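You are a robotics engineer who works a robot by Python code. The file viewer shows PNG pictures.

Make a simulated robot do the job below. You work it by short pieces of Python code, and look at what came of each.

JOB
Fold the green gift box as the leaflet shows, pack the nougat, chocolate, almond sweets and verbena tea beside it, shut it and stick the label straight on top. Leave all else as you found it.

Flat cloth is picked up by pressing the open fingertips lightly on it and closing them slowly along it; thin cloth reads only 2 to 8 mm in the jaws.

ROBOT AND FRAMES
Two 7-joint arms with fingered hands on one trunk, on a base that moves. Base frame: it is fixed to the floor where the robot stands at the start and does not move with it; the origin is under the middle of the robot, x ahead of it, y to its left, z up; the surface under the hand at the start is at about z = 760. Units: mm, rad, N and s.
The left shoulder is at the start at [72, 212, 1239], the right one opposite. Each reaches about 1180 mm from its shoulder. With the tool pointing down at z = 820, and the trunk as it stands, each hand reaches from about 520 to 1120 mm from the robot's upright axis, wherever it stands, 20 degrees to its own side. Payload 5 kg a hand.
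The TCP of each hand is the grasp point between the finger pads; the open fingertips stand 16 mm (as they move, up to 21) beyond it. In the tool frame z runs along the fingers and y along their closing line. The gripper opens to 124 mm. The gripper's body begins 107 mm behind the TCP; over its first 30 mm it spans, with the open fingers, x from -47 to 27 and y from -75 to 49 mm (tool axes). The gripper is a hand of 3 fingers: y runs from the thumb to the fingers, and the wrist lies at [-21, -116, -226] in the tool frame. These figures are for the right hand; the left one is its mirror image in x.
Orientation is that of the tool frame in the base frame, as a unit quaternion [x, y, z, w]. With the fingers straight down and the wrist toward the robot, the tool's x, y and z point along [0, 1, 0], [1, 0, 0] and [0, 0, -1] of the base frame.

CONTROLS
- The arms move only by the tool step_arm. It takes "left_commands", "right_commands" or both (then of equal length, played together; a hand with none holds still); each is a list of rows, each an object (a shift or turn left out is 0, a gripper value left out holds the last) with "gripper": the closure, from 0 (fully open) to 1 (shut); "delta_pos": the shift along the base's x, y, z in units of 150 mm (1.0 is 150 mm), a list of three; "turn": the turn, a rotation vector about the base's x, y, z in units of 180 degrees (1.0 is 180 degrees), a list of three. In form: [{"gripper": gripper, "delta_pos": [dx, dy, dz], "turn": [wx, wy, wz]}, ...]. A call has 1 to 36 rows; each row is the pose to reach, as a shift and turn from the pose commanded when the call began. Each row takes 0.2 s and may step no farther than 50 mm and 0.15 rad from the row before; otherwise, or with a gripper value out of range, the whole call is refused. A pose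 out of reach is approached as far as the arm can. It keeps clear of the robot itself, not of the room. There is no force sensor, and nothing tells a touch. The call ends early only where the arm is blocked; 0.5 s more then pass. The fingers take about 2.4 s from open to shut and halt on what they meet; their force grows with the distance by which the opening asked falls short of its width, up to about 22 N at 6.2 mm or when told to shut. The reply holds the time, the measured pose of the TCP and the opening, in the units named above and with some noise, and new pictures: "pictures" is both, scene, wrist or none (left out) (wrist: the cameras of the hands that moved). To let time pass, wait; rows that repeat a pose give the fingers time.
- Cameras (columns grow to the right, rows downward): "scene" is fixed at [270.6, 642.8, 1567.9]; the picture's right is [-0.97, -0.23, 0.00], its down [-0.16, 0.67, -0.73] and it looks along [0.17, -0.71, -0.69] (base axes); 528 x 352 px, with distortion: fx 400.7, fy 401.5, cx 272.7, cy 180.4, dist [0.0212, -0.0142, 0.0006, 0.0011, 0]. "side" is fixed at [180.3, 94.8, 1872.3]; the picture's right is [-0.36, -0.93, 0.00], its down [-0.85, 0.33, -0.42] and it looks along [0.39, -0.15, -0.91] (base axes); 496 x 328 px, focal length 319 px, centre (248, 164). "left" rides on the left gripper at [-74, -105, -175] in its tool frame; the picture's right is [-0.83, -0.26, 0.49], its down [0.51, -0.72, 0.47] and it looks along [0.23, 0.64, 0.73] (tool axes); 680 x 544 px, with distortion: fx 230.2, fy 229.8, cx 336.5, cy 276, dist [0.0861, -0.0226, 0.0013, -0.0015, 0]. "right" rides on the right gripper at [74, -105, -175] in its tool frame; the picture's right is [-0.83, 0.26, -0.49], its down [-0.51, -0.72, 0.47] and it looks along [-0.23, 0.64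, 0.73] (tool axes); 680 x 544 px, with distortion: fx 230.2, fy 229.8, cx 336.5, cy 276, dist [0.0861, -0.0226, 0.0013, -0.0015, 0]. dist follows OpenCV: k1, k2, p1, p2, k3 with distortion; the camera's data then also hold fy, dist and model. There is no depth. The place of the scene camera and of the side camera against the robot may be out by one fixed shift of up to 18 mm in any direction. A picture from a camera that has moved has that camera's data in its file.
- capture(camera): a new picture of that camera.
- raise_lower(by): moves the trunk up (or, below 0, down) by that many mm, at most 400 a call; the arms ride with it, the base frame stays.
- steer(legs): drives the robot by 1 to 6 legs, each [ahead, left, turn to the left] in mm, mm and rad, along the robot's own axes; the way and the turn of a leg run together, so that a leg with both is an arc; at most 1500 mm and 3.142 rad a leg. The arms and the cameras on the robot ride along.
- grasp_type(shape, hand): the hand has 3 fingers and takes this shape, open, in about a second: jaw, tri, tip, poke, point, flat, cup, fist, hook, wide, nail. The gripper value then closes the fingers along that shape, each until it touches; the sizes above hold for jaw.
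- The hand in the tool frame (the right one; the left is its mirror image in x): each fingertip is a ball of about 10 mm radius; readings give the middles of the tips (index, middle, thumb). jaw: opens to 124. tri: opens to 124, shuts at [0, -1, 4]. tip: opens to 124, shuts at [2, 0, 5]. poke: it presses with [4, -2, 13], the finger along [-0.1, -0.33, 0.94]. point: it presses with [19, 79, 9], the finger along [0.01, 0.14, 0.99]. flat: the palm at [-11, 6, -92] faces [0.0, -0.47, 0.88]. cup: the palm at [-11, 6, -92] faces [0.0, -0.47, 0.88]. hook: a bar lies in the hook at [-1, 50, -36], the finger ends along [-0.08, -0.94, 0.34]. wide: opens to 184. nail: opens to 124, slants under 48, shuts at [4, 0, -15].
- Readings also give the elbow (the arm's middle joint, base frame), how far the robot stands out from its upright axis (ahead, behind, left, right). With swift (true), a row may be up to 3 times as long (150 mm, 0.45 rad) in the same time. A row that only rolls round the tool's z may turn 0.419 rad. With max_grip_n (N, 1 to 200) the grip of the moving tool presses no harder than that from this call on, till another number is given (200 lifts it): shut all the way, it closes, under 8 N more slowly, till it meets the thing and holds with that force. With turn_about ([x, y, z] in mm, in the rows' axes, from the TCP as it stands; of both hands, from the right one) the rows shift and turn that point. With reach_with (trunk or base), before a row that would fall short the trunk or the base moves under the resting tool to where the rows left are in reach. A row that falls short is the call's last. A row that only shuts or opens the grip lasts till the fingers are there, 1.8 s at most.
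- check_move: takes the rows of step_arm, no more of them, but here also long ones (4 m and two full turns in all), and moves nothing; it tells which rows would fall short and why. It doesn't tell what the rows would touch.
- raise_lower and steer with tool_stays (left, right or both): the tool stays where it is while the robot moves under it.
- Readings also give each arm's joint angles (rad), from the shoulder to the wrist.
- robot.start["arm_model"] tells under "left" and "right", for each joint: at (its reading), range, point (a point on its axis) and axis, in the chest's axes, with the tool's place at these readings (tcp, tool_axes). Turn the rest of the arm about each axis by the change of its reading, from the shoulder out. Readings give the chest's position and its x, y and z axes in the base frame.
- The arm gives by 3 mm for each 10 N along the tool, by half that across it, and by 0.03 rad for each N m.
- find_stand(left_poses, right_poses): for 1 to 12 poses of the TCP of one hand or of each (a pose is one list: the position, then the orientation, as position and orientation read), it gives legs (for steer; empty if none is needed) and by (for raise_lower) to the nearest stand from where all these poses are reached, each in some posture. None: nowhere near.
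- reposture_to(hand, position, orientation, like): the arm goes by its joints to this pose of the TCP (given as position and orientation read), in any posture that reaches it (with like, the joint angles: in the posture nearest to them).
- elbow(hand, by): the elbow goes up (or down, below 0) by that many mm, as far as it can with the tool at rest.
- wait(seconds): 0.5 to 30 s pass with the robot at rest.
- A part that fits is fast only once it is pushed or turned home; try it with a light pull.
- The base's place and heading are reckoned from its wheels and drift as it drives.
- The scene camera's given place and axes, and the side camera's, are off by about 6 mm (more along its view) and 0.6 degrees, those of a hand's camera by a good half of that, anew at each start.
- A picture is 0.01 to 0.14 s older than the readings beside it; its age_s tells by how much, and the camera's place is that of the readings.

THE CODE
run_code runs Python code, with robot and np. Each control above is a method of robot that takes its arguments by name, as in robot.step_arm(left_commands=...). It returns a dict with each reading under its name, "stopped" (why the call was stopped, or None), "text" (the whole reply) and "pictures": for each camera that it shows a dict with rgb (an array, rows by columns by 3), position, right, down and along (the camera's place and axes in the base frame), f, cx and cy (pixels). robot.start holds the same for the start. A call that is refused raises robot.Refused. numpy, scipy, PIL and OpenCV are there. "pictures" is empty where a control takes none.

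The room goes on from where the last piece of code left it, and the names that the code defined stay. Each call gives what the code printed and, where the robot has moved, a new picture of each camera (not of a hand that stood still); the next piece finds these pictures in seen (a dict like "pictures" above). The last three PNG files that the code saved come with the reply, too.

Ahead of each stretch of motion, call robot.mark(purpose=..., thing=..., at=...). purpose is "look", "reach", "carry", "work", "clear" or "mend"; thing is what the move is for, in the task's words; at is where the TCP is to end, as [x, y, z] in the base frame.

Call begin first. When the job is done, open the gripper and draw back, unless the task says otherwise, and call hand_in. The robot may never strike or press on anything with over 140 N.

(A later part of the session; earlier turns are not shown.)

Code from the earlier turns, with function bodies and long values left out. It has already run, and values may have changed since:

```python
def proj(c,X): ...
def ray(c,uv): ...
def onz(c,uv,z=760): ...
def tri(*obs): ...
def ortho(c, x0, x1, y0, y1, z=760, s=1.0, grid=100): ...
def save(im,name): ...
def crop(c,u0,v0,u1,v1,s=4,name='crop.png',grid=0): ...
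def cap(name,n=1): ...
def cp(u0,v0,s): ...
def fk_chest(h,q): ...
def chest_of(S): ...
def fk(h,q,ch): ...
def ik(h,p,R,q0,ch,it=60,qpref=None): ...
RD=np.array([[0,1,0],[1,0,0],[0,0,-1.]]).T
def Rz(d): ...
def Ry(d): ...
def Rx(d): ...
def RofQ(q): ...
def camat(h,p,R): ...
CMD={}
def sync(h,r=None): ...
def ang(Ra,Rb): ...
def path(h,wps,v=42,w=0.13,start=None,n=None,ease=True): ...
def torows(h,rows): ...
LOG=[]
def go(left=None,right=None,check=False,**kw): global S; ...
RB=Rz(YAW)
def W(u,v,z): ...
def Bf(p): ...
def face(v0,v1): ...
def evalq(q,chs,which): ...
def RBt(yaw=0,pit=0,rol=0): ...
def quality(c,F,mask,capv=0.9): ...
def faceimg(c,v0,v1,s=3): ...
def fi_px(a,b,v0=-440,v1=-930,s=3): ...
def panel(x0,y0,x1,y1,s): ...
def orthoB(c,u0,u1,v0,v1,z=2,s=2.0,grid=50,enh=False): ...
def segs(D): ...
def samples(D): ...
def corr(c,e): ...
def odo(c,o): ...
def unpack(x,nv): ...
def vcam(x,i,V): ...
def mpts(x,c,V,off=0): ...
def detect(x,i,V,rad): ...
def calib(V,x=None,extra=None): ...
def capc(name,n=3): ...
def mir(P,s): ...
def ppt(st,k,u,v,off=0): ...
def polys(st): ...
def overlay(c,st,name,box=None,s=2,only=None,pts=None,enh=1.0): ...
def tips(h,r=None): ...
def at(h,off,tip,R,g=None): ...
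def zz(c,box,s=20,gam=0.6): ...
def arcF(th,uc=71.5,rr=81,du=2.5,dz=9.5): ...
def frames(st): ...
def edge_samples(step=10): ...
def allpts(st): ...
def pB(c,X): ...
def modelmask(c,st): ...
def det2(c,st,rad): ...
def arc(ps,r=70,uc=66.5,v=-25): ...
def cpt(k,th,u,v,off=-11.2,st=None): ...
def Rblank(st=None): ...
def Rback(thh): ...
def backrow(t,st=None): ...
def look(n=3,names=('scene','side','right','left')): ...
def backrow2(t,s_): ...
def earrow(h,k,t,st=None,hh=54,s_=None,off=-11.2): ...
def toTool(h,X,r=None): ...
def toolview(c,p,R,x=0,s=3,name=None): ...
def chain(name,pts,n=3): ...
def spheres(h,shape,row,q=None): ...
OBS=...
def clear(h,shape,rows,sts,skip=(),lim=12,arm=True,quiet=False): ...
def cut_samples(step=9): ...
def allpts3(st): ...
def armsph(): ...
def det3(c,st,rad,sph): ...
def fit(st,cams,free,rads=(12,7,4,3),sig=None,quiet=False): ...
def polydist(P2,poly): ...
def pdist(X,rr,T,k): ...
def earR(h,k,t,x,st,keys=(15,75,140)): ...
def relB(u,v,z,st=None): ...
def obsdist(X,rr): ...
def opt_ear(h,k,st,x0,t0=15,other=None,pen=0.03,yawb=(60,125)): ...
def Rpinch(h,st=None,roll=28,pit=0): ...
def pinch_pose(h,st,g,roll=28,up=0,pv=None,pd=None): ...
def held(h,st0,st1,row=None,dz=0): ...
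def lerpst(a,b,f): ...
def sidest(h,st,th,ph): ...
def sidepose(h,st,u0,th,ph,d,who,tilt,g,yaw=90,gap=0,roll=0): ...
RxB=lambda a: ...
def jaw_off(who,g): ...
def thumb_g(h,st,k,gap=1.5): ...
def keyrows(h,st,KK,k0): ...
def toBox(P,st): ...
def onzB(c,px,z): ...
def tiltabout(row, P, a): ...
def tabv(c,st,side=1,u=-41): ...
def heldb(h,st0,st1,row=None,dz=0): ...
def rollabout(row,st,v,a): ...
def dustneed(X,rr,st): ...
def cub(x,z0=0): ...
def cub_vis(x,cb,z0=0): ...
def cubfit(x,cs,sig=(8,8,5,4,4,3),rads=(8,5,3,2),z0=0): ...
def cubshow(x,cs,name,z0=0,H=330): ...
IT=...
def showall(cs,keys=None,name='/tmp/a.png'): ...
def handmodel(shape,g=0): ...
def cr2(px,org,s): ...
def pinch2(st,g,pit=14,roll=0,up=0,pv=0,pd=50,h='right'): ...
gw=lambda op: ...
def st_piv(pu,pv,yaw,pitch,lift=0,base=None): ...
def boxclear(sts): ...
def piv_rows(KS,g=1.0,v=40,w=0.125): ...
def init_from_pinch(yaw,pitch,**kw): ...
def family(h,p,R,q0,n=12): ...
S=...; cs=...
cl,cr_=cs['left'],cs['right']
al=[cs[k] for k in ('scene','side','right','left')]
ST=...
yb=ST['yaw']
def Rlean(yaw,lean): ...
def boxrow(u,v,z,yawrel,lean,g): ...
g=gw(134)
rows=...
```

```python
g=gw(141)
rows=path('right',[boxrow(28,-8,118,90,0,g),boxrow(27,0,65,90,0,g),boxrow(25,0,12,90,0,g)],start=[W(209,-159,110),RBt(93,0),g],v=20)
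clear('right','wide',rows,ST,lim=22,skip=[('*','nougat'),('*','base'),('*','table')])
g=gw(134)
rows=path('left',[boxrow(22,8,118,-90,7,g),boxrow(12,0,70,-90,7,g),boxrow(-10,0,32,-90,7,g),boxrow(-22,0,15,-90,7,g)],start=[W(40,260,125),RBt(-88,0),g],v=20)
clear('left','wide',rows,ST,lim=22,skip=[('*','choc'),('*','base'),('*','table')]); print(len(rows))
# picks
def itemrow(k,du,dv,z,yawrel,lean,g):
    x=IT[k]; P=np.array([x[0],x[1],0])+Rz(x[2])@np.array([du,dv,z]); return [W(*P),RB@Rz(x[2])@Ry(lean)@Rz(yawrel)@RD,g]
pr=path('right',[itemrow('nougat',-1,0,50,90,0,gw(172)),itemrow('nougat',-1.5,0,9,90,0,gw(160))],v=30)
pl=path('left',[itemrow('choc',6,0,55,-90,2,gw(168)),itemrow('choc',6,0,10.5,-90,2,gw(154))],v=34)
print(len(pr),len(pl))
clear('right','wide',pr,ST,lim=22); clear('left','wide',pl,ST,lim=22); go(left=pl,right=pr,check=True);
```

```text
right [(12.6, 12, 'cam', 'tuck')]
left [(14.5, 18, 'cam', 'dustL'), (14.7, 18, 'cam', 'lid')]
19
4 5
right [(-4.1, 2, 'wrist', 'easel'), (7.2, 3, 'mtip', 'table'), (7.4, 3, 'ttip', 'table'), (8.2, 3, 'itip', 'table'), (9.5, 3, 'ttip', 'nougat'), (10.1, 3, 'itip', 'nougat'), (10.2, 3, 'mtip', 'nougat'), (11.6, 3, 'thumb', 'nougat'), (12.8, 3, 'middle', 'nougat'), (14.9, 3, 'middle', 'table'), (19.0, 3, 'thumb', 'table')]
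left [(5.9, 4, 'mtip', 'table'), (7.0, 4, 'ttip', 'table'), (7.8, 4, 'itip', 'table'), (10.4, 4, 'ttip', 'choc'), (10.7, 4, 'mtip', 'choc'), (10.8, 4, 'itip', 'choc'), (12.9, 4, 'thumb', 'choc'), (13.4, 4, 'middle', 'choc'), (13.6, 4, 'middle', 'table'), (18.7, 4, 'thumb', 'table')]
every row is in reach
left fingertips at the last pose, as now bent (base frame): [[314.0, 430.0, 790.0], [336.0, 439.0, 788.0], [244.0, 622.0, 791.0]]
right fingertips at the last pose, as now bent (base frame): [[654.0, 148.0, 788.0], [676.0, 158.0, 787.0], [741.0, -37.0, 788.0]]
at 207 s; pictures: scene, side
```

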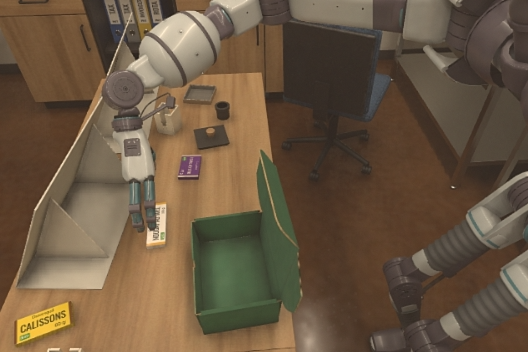

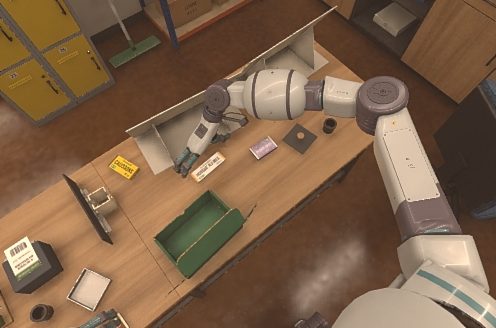

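```python
OBS['easel']=(426,-217,-8.1,100,212,272); OBS['easelfoot']=(398,-212,-6.8,105,212,6)
def itemrow(k,du,dv,z,yawrel,lean,g,pit=-0.9):
    x=IT[k]; P=np.array([x[0],x[1],0])+Rz(x[2])@np.array([du,dv,z]); return [W(*P),RB@Rz(x[2])@Ry(lean)@Rz(yawrel)@Ry(pit)@RD,g]
pr=path('right',[itemrow('nougat',-1,0,50,90,0,gw(172)),itemrow('nougat',-1.5,0,10,90,0,gw(160))],v=26)
pl=path('left',[itemrow('choc',6,0,55,-90,2,gw(168)),itemrow('choc',6,0,12,-90,2,gw(154))],n=len(pr)+1)
clear('right','wide',pr,ST,lim=7)
robot.mark(purpose='reach',thing='nougat and chocolate',at=pr[-1][0].tolist())
r=go(left=pl,right=pr)
for h in('right','left'): print(h,tips(h).round(1),S[h+'_opening'],S[h+'_fingertips'])
cs=look(2,('left','right'))
save(np.hstack([np.clip(cs[k]['rgb'],0,255).astype(np.uint8) for k in ('left','right')]),'/tmp/c.png')
```

```text
right [(7.0, 4, 'ttip', 'table')]
left at [282.0, 526.4, 772.9] err [-2.6  0.3  0.9] rot err 0.005 open 153.8 q [1.471, 1.361, -1.431, 1.73, 2.103, -1.025, -1.459]
right at [700.0, 58.3, 770.4] err [-3.4 -0.2  0.4] rot err 0.006 open 159.8 q [1.815, 0.681, -1.731, 1.272, 2.166, -0.96, -1.332]
right [[ 190.   -70.4   19.8]
 [ 215.1  -67.7   18. ]
 [ 209.4 -248.9   18.6]] 159.8 [[9.6, 88.8, -8.3], [-15.6, 90.0, -6.5], [0.0, -90.5, -9.3]]
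left [[-34.8 337.6  18.9]
 [-11.2 336.8  18.3]
 [-32.8 511.7  19.3]] 153.8 [[-8.1, 85.9, -4.6], [15.5, 87.6, -4.8], [0.7, -88.0, -7.6]]
at 209 s; pictures: scene, right, left, side, c.png
```

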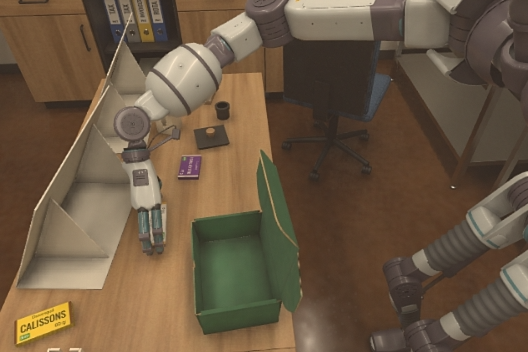

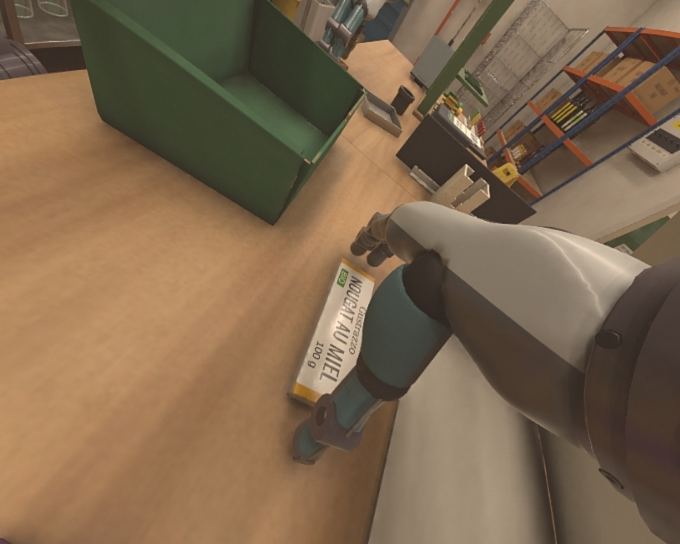

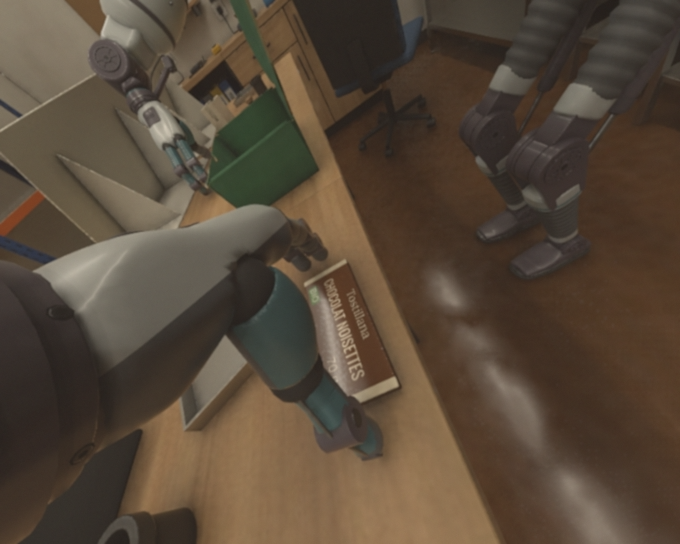

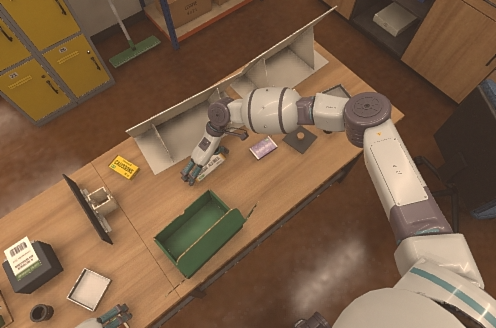

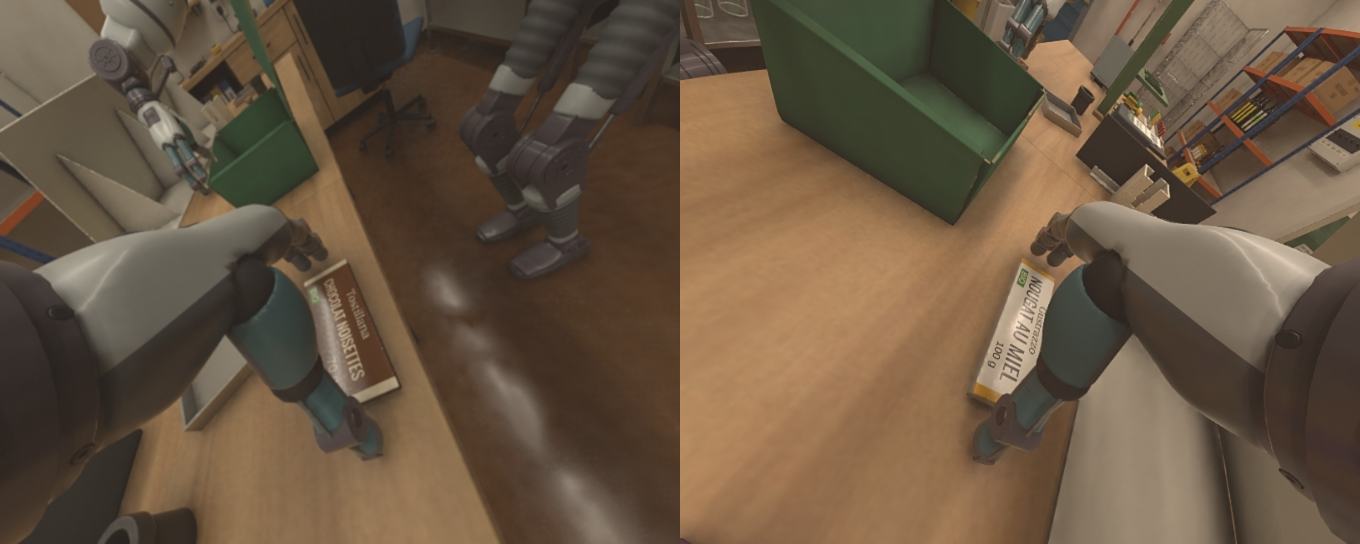

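```python
cl,cr_=cs['left'],cs['right']
print([onzB(cl,p,10.5).round(1) for p in ((305,282),(346,260),(399,388))],[onzB(cr_,p,12).round(1) for p in ((344,257),(290,392))])
def shift(row,d,g=None): return [row[0]+RB@np.array(d,float),row[1],row[2] if g is None else g]
a=CMD['right']; b=CMD['left']
pr=[shift(a,(2.5,-0.5,-1.0),gw(150)),shift(a,(2.5,-0.5,-1.9),gw(141)),shift(a,(2.5,-0.5,-1.9),gw(132)),shift(a,(2.5,-0.5,-1.9),gw(132))]
pl=[shift(b,(0.5,-2,-1.2),gw(144)),shift(b,(0.5,-2,-2.2),gw(134)),shift(b,(0.5,-2,-2.2),gw(125)),shift(b,(0.5,-2,-2.2),gw(125))]
robot.mark(purpose='reach',thing='nougat and chocolate',at=pr[-1][0].tolist())
r=go(left=pl,right=pr)
for h in('right','left'): print(h,tips(h).round(1),S[h+'_opening'],S[h+'_fingertips'])
```

```text
[array([ -5.2, 356.9,  10.5]), array([-58.9, 357.4,  10.5]), array([-63.2, 490.2,  10.5])] [array([181.8, -88.9,  12. ]), array([ 186.7, -232.1,   12. ])]
left at [283.6, 524.4, 772.9] err [-2.2  0.   3.1] rot err 0.005 open 131.0 q [1.468, 1.356, -1.429, 1.728, 2.112, -1.023, -1.466]
right at [703.2, 58.8, 772.0] err [-2.7 -0.   3.9] rot err 0.006 open 136.3 q [1.81, 0.677, -1.724, 1.26, 2.171, -0.965, -1.34]
right [[ 194.2  -82.8   12.6]
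 [ 220.2  -81.5   12.1]
 [ 212.2 -235.4   11.5]] 136.3 [[9.2, 76.8, 0.7], [-16.8, 76.7, 1.3], [-0.4, -76.5, -0.8]]
left [[-35.3 345.8  12.4]
 [-12.1 345.9  12.4]
 [-33.8 494.6  10.6]] 131.0 [[-8.7, 75.1, 2.3], [14.4, 75.9, 1.5], [-1.4, -73.5, 0.9]]
at 211 s; pictures: scene, right, left, side
```

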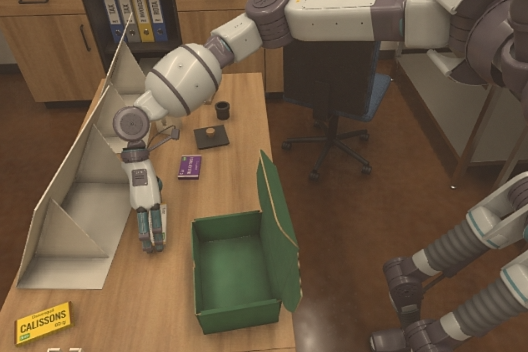

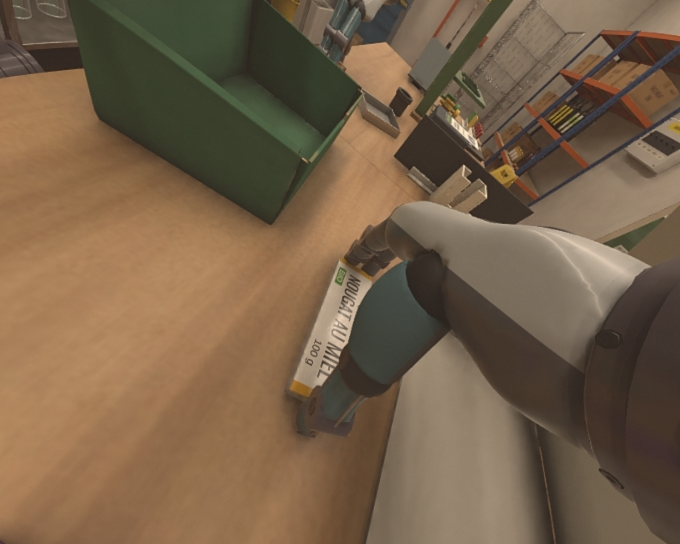

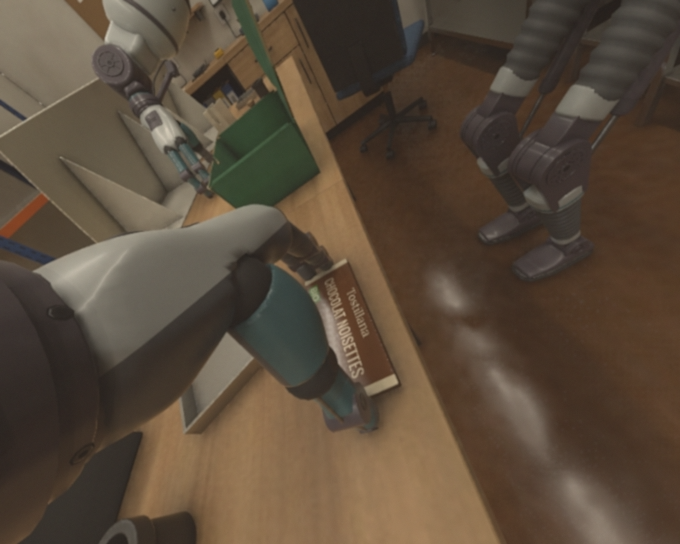

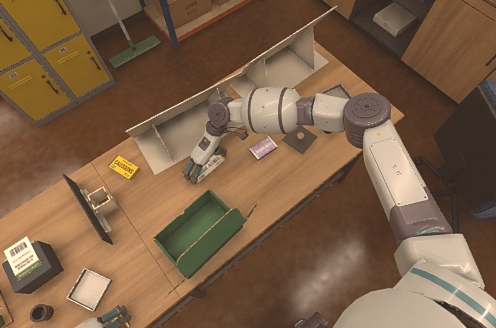

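```python
a=CMD['right']; b=CMD['left']
pr=[shift(a,(0,0,z)) for z in (5,13,26)]; pl=[shift(b,(0,0,z)) for z in (5,13,26)]
robot.mark(purpose='carry',thing='nougat and chocolate',at=pr[-1][0].tolist())
r=go(left=pl,right=pr)
for h in('right','left'): print(h,tips(h).round(1),S[h+'_opening'],S[h+'_fingertips'])
cs=look(2)
save(np.hstack([crop(cs['left']['rgb'],260,200,440,460,s=3.5,name=None),crop(cs['right']['rgb'],250,200,430,460,s=3.5,name=None)]),'/tmp/c.png')
crop(cs['scene']['rgb'],110,170,200,280,s=7,name='/tmp/a.png');
```

```text
left at [281.5, 526.4, 796.7] err [-4.3  2.   0.9] rot err 0.008 open 125.0 q [1.489, 1.381, -1.403, 1.763, 2.098, -1.054, -1.422]
right at [702.9, 58.5, 794.0] err [-3.  -0.3 -0.1] rot err 0.006 open 136.7 q [1.845, 0.691, -1.728, 1.292, 2.164, -0.979, -1.306]
right [[ 194.3  -82.4   34.4]
 [ 218.1  -81.2   33.1]
 [ 211.7 -235.6   34. ]] 136.7 [[8.8, 77.4, 0.4], [-15.0, 77.3, 1.7], [-0.4, -76.5, -0.8]]
left [[-37.1 352.3  33.2]
 [-12.2 353.6  31.4]
 [-33.8 495.9  34. ]] 125.0 [[-8.8, 71.2, 4.6], [16.2, 70.8, 5.4], [-0.3, -72.2, 1.9]]
at 213 s; pictures: scene, right, left, side, c.png, a.png
```

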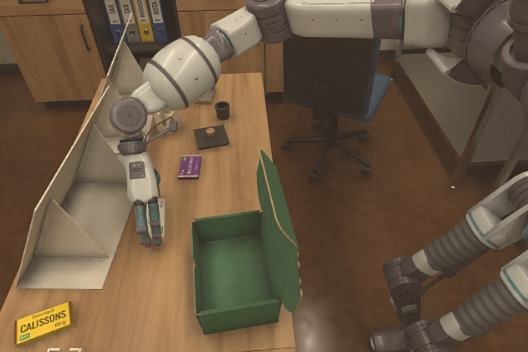

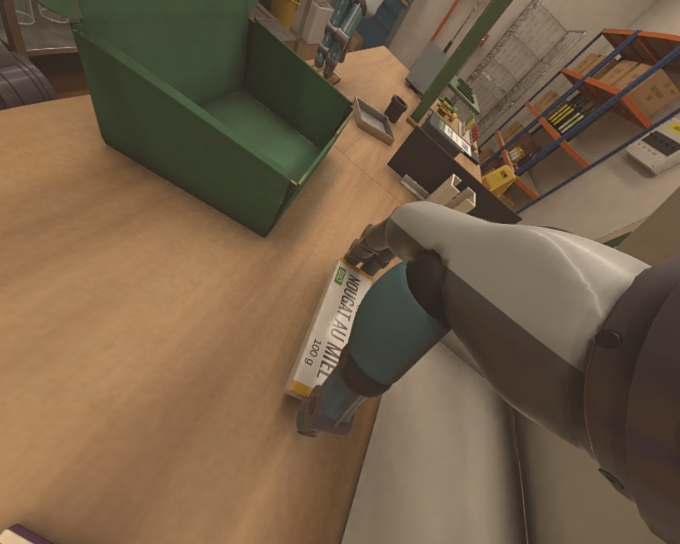

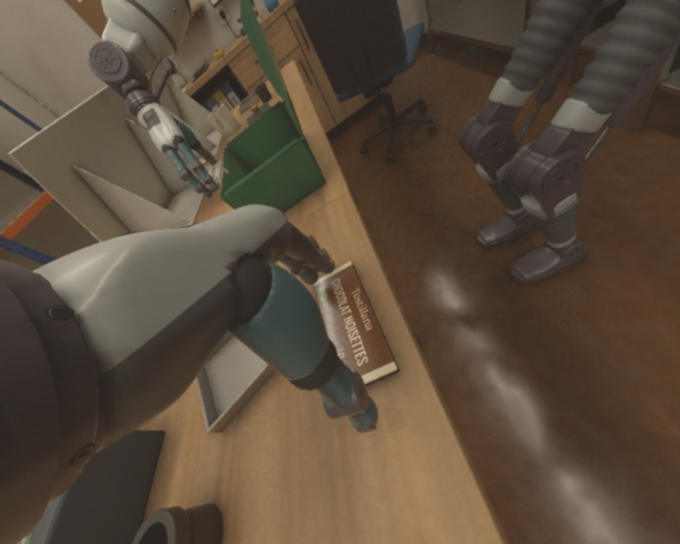

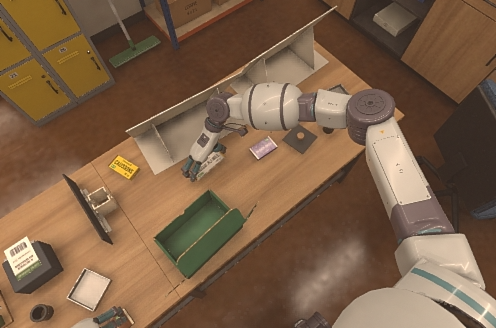

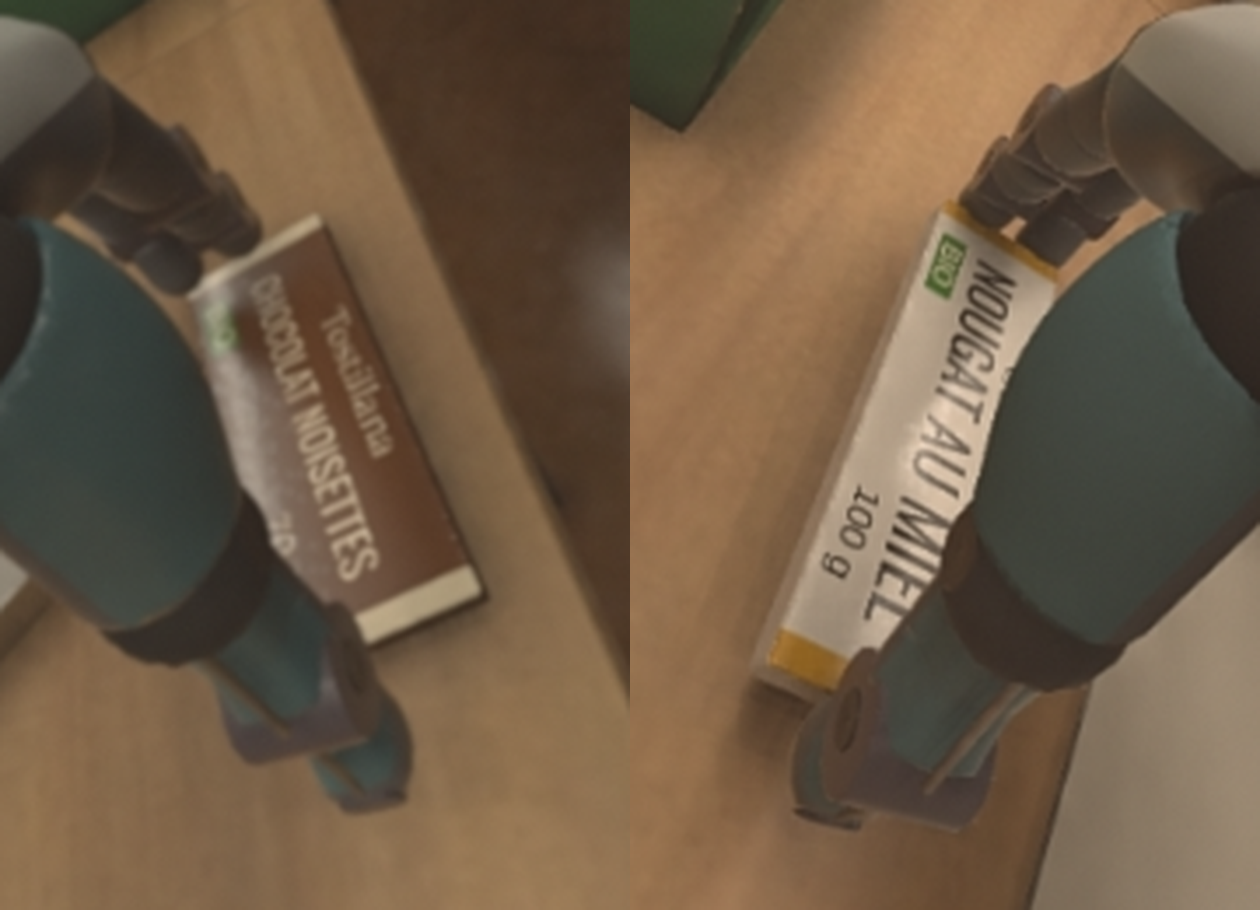

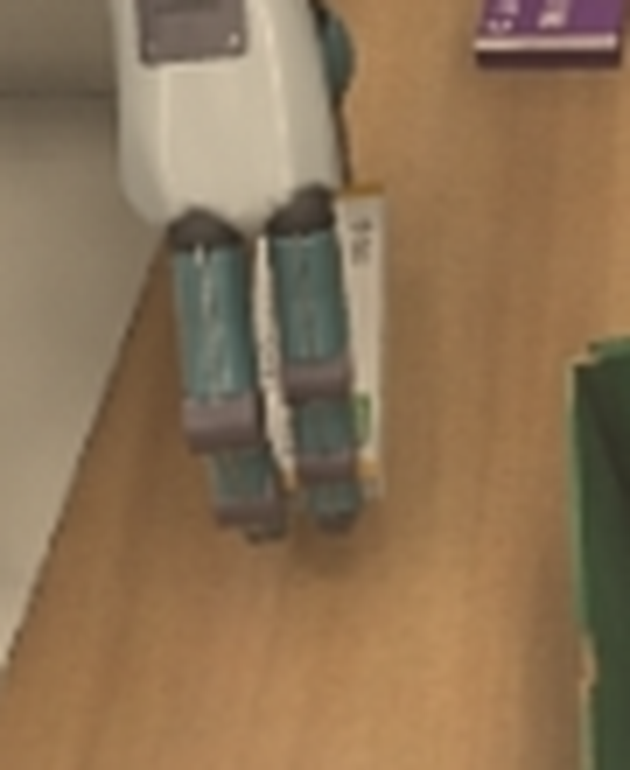

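```python
cl=cs['left']
P=np.array([onzB(cl,cr2(p,(260,200),3.5),10.5) for p in ((190,296),(318,212),(484,594))]); print(P.round(1),(P[0]+P[2])/2,np.degrees(np.arctan2(*( (P[1]-P[2])[[0,1]]*[1,-1]))))
ch=chest_of(S); q=np.array(S['left_joint angles'])
for yaws in ([-110,-130,-150,-165,-178],[-60,-30,2]):
    qq=q.copy()
    for y in yaws:
        qq,ep,er,pts=ik('left',W(-34,422,14),RBt(y,0),qq,ch); print(y,qq.round(2),round(ep,1),round(er,3),Bf(pts[3]).round())
qq=q.copy()
for P_,y in (((0,300,120),-100),((30,100,120),-140),((10,20,100),-176),((0,20,14),-176)):
    qq,ep,er,pts=ik('left',W(*P_),RBt(y,0),qq,ch); print(y,qq.round(2),round(ep,1),round(er,3),Bf(pts[3]).round())
pl=path('left',[itemrow('choc',0,0,40,-135,0,gw(100),0),itemrow('choc',0,0,14,-180,0,gw(80),0)]); go(left=pl,check=True);
nm,X,rr=handmodel('wide',gw(56)); print([(n,x.round().tolist(),r) for n,x,r in zip(nm,X,rr) if n in('index','itip','thumb','ttip')])
```

```text
[[ -2.8 340.9  10.5]
 [-57.5 334.5  10.5]
 [-62.1 469.4  10.5]] [-32.5 405.2  10.5] 1.9459667116791861
-110 [ 1.3  1.3 -1.2  1.7  2.  -1.3 -1.7] 0.0 0.0 [-374.  658.  374.]
-130 [ 1.4  1.2 -1.2  1.6  1.9 -1.5 -1.9] 0.0 0.0 [-343.  644.  360.]
-150 [ 1.5  1.2 -1.4  1.6  1.9 -1.6 -2.2] 0.0 0.0 [-309.  633.  373.]
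-165 [ 1.6  1.1 -1.6  1.7  1.8 -1.7 -2.4] 0.0 0.0 [-286.  625.  388.]
-178 [ 1.7  1.1 -1.7  1.7  1.8 -1.7 -2.5] 0.0 0.0 [-271.  619.  399.]
-60 [ 1.2  1.5 -1.2  1.9  1.9 -0.7 -0.9] 0.0 0.0 [-444.  682.  430.]
-30 [ 1.1  1.5 -1.2  2.1  1.2 -0.5  0.1] 0.0 0.0 [-466.  686.  448.]
2 [ 1.   1.5 -1.1  2.2  0.5 -0.8  1.2] 0.0 0.0 [-463.  685.  436.]
-100 [ 1.5  1.2 -1.1  1.9  1.9 -1.2 -1.2] 0.0 0.0 [-333.  645.  383.]
-140 [ 1.7  0.7 -1.4  1.7  1.9 -1.5 -1.5] 0.0 0.0 [-148.  501.  355.]
-176 [ 1.9  0.5 -1.6  1.6  2.  -1.7 -1.9] 0.0 0.0 [-75. 396. 392.]
-176 [ 1.7  0.5 -1.6  1.6  1.9 -1.6 -2. ] 0.0 0.0 [-85. 388. 339.]
every row is in reach
left fingertips at the last pose, as now bent (base frame): [[206.0, 505.0, 770.0], [216.0, 482.0, 769.0], [344.0, 552.0, 773.0]]
[('index', [16.0, 36.0, -95.0], np.float64(14.0)), ('index', [14.0, 41.0, -78.0], np.float64(13.0)), ('index', [13.0, 45.0, -61.0], np.float64(12.0)), ('index', [11.0, 50.0, -44.0], np.float64(11.0)), ('index', [11.0, 46.0, -35.0], np.float64(10.666666666666668)), ('index', [10.0, 43.0, -26.0], np.float64(10.333333333333332)), ('index', [9.0, 40.0, -17.0], np.float64(10.0)), ('itip', [8.0, 38.0, 5.0], np.float64(10.0)), ('thumb', [0.0, -38.0, -110.0], np.float64(22.0)), ('thumb', [0.0, -41.0, -92.0], np.float64(21.0)), ('thumb', [0.0, -43.0, -75.0], np.float64(20.0)), ('thumb', [0.0, -46.0, -57.0], np.float64(19.0)), ('thumb', [0.0, -44.0, -44.0], np.float64(17.0)), ('thumb', [0.0, -43.0, -32.0], np.float64(15.0)), ('thumb', [0.0, -41.0, -19.0], np.float64(13.0)), ('thumb', [0.0, -40.0, -12.0], np.float64(12.333333333333334)), ('ttip', [0.0, -39.0, 3.0], np.float64(11.0))]
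at 213 s; pictures: scene, side
```

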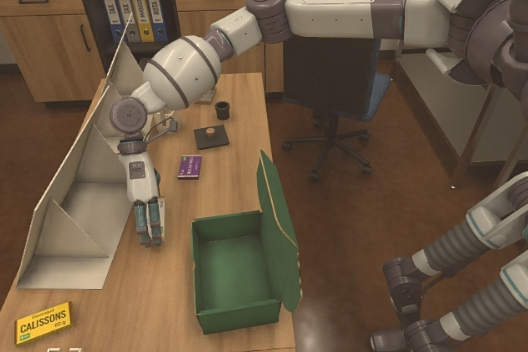

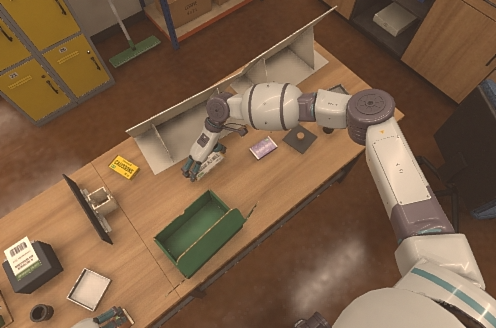

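```python
IT['choc']=np.array([-31.5,404,2.0,56,134,10.5]); OBS['choc']=(-31.5,404,2.0,28,67,10.5)
pl=path('left',[itemrow('choc',0,4,44,-115,1,gw(112),0),itemrow('choc',0,0,42,-165,0,gw(84),0),itemrow('choc',0,-3,21,-180,0,gw(76),0)])
print(len(pl)); b=clear('left','wide',pl,ST,lim=20)
if min(d for k,(d,i) in b.items())>4:
    robot.mark(purpose='mend',thing='chocolate',at=pl[-1][0].tolist())
    r=go(left=pl); print(tips('left').round(1),S['left_fingertips'],S['right_opening'])
    cs=look(2,('left','right'))
    save(np.hstack([crop(cs['left']['rgb'],240,200,460,420,s=3.5,name=None),crop(cs['right']['rgb'],280,10,390,120,s=7,name=None)]),'/tmp/c.png')
```

```text
13
left [(6.0, 12, 'mtip', 'table'), (6.6, 12, 'itip', 'table'), (7.2, 12, 'ttip', 'table'), (10.3, 12, 'itip', 'choc'), (10.7, 12, 'mtip', 'choc'), (10.8, 12, 'ttip', 'choc'), (13.4, 12, 'middle', 'table'), (14.1, 12, 'middle', 'choc'), (14.3, 9, 'ttip', 'tray'), (17.7, 12, 'thumb', 'choc'), (19.2, 12, 'thumb', 'tray')]
left at [286.5, 505.2, 781.5] err [-2.1  0.5  0.5] rot err 0.003 open 74.2 q [1.62, 1.084, -1.501, 1.712, 1.73, -1.801, -2.461]
[[-79.4 408.5  16.6]
 [-79.3 384.8  16.2]
 [ 11.9 403.4  18.1]] [[-8.0, 45.9, 4.8], [15.7, 46.7, 5.2], [0.4, -45.1, 3.5]] 136.2
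at 216 s; pictures: scene, left, side, c.png
```

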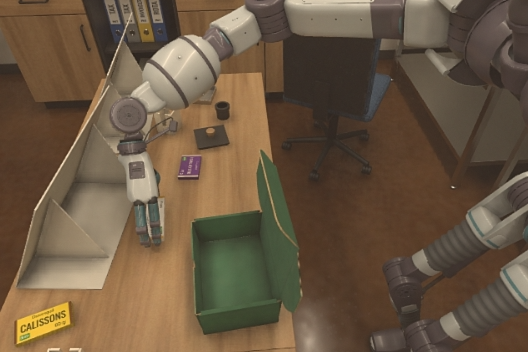

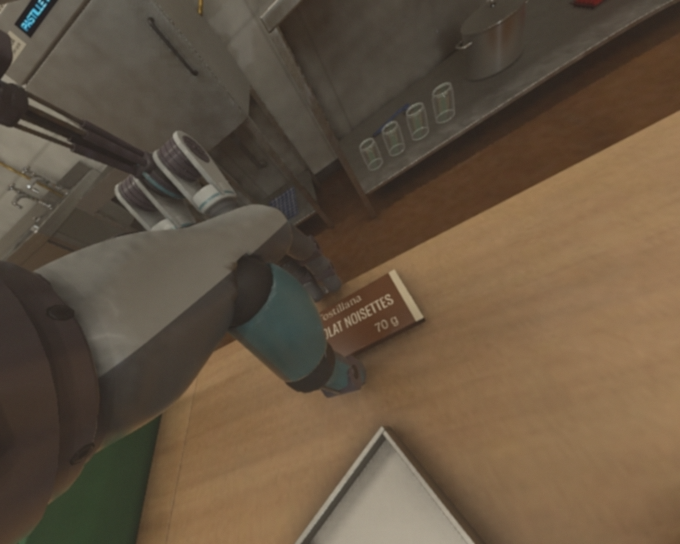

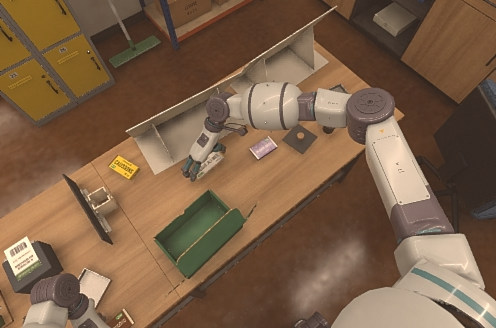

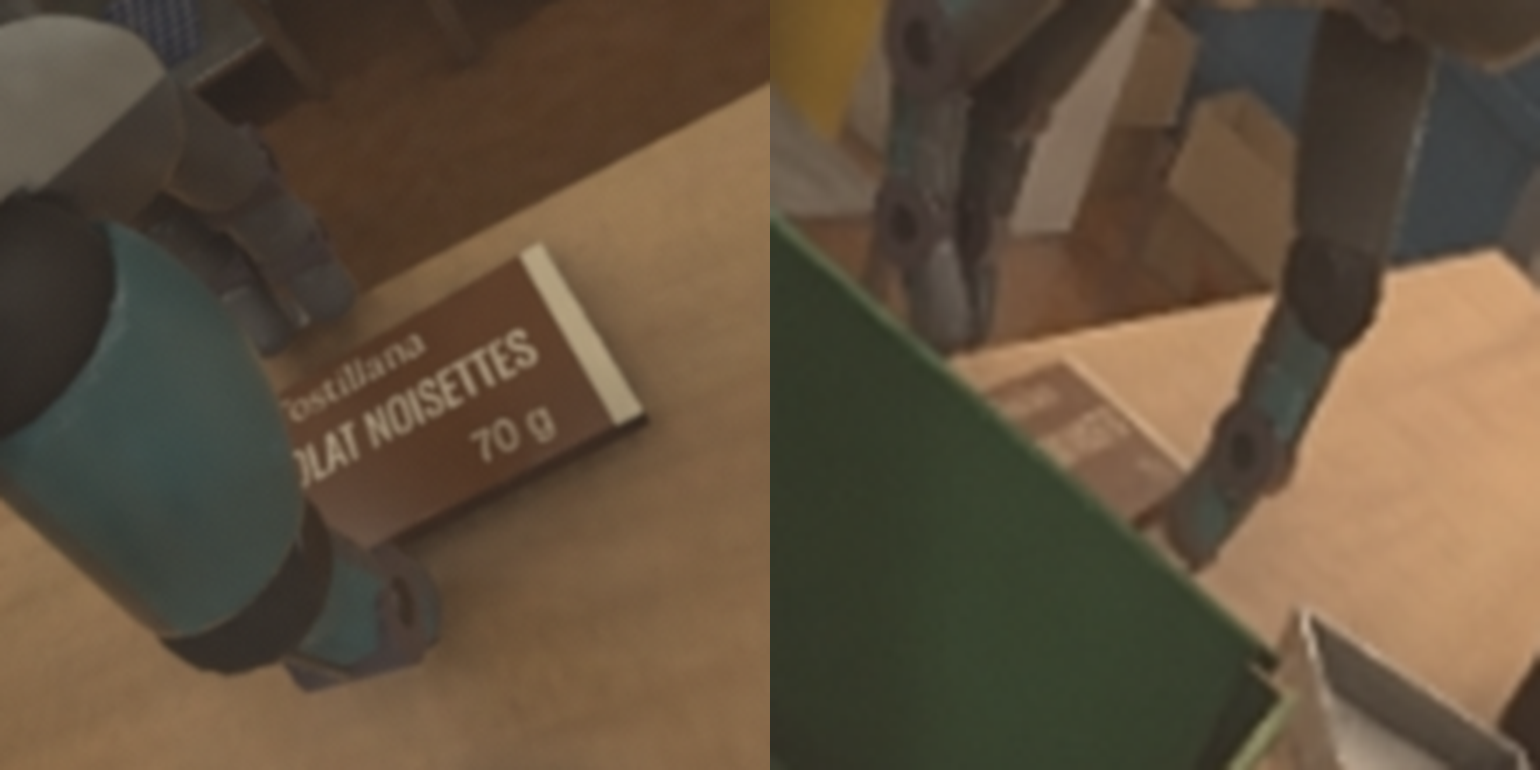

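```python
cl=cs['left']
P=np.array([onzB(cl,cr2(p,(240,200),3.5),10.5) for p in ((540,241),(643,412),(352,540),(285,385))]); print(P.round(1))
b=CMD['left']; du=(P[0][0]+P[1][0])/2+67*np.sin(np.radians(2))-(-33.7); print(du)
du=float(np.clip(du,-4,5))
Rn=itemrow('choc',0,0,0,-180,0,0,-0.9)[1]; b=[b[0],Rn,b[2]]
pl=[shift(b,(du,1,-4),gw(67)),shift(b,(du,1,-6.3),gw(58)),shift(b,(du,1,-6.3),gw(47)),shift(b,(du,1,-6.3),gw(47))]
robot.mark(purpose='reach',thing='chocolate',at=pl[-1][0].tolist())
r=go(left=pl); print(tips('left').round(1))
if 48.5<S['left_opening']<59:
    b=CMD['left']; pl=[shift(b,(0,0,z)) for z in (5,13,26)]
    robot.mark(purpose='carry',thing='chocolate',at=pl[-1][0].tolist())
    r=go(left=pl); print(tips('left').round(1),S['right_opening'])
cs=look(2,('left','right'))
save(np.hstack([crop(cs['left']['rgb'],240,200,460,420,s=3.5,name=None),crop(cs['right']['rgb'],280,10,390,120,s=7,name=None)]),'/tmp/c.png')
```

```text
[[-65.5 469.   10.5]
 [ -9.5 470.6  10.5]
 [-11.1 391.6  10.5]
 [-63.5 382.7  10.5]]
-1.4248778430494227
left at [284.5, 506.3, 775.9] err [-2.4  1.1  1.2] rot err 0.006 open 50.0 q [1.611, 1.08, -1.504, 1.702, 1.73, -1.805, -2.463]
[[-70.2 411.4  11.1]
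 [-70.5 386.6  11.4]
 [ -0.7 405.9  12.7]]
left at [282.0, 505.5, 801.4] err [-4.9  0.3  0.7] rot err 0.006 open 41.3 q [1.63, 1.096, -1.482, 1.73, 1.751, -1.836, -2.443]
[[-68.9 412.1  37. ]
 [-68.6 386.8  36.4]
 [ -6.3 405.2  36.7]] 136.6
at 219 s; pictures: scene, left, side, c.png
```

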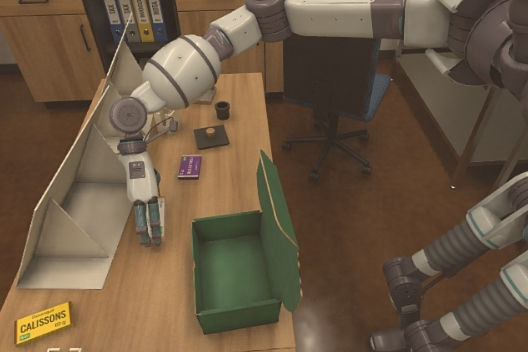

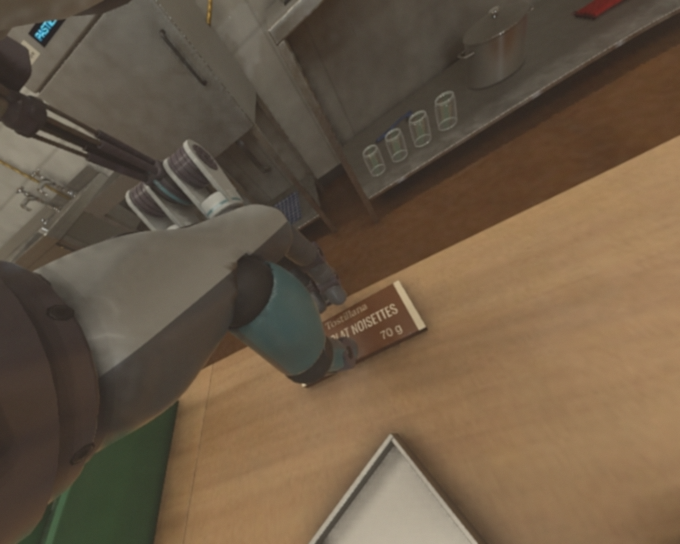

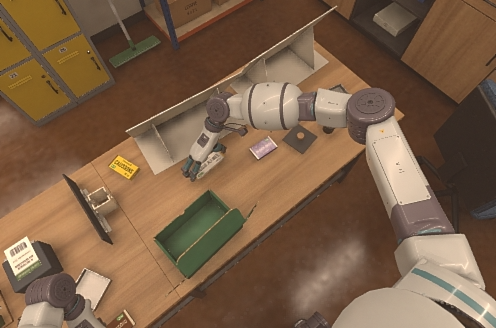

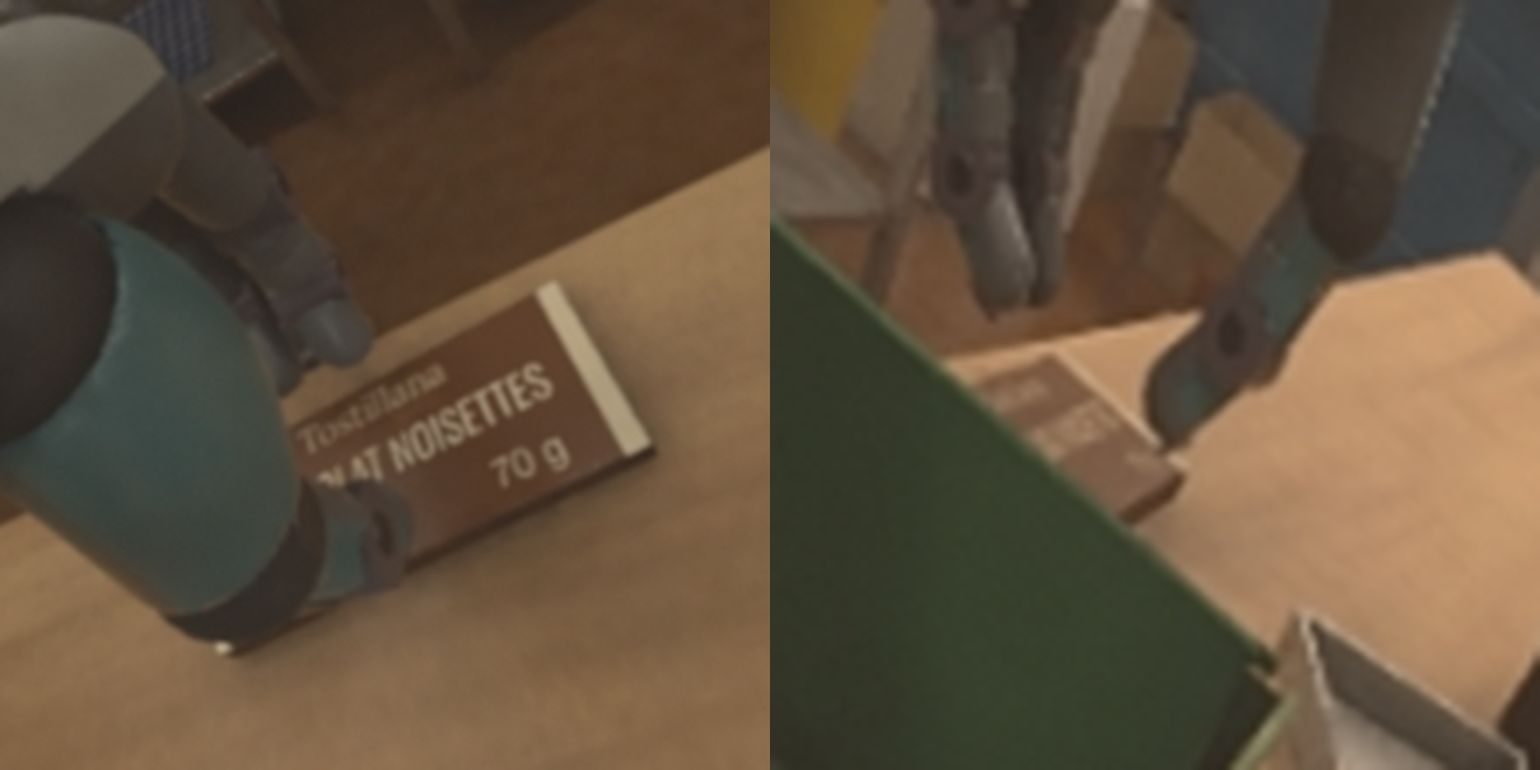

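```python
for i,l in enumerate(LOG):
    for h in('left','right'):
        try:
            t=tips(h,l)
            if t[:,2].min()<13.5: print(i,l['time'],h,l[h+'_shape'],l[h+'_opening'],t[:,2].round(1),t[:,:2].mean(0).round())
        except Exception as e: pass
cs=look(5,('left','right','side'))
crop(cs['left']['rgb'],290,260,440,400,s=8,name='/tmp/a.png'); crop(cs['right']['rgb'],295,35,365,95,s=16,name='/tmp/b.png');
crop(cs['right']['rgb'],270,350,380,450,s=9,name='/tmp/c.png');
```

```text
4 24.2 left poke 0.0 [10.6 63.3 56.5] [-0. 93.]
4 24.2 right nail 39.9 [ 9.8 54.3 16.6] [145. -41.]
5 25.9 left poke 0.0 [ 9.2 62.5 55.8] [-2. 92.]
5 25.9 right nail 45.7 [11.1 57.  18.4] [125. -43.]
6 28.1 left poke 0.0 [12.5 64.5 58.7] [-1. 92.]
8 33.3 left poke 0.0 [ 4.  57.4 51.6] [-146.   50.]
8 33.3 right poke 0.0 [13.1 71.1 64.6] [182. -39.]
9 36.4 left poke 0.0 [10.7 63.2 57.4] [-3. 93.]
9 36.4 right poke 0.0 [13.1 71.4 64.7] [155. -41.]
10 39.1 left poke 0.0 [10.1 63.7 57.8] [-3. 90.]
11 41.1 left poke 0.0 [11.7 65.1 59.2] [-4. 92.]
12 44.6 left poke 0.0 [11.3 61.4 54.5] [-27.  60.]
13 46.9 left poke 0.0 [11.4 61.4 55.2] [-27.  60.]
14 48.2 left poke 0.0 [11.4 61.4 55.2] [-27.  60.]
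15 52.7 left poke 0.0 [10.2 59.9 53.6] [33. 62.]
16 56.5 left poke 0.0 [ 9.5 59.6 53.2] [34. 61.]
16 56.5 right point 118.9 [ -27.  -110.   -51.6] [-198. -208.]
18 62.7 left poke 0.0 [12.  59.9 54.1] [33. 59.]
19 63.6 left poke 0.0 [11.1 60.3 54.5] [34. 60.]
20 65.9 left poke 0.0 [ 9.6 60.  52.7] [33. 62.]
21 69.8 left poke 0.0 [ 9.8 60.  52.7] [33. 62.]
22 72.9 left poke 0.0 [ 9.1 58.9 52.5] [34. 62.]
23 75.6 left poke 0.0 [ 9.7 59.  53. ] [33. 61.]
24 77.7 left poke 0.0 [10.9 60.  54.2] [33. 61.]
25 80.7 left poke 0.0 [ 9.5 59.7 53.8] [33. 60.]
26 83.3 left poke 0.0 [10.4 59.7 53.8] [33. 59.]
27 86.0 left poke 0.0 [10.5 59.8 53.9] [33. 60.]
68 211.0 left wide 131.0 [12.4 12.4 10.6] [-27. 395.]
68 211.0 right wide 136.3 [12.6 12.1 11.5] [ 209. -133.]
71 217.9 left wide 50.0 [11.1 11.4 12.7] [-47. 401.]
at 219 s; pictures: a.png, b.png, c.png
```

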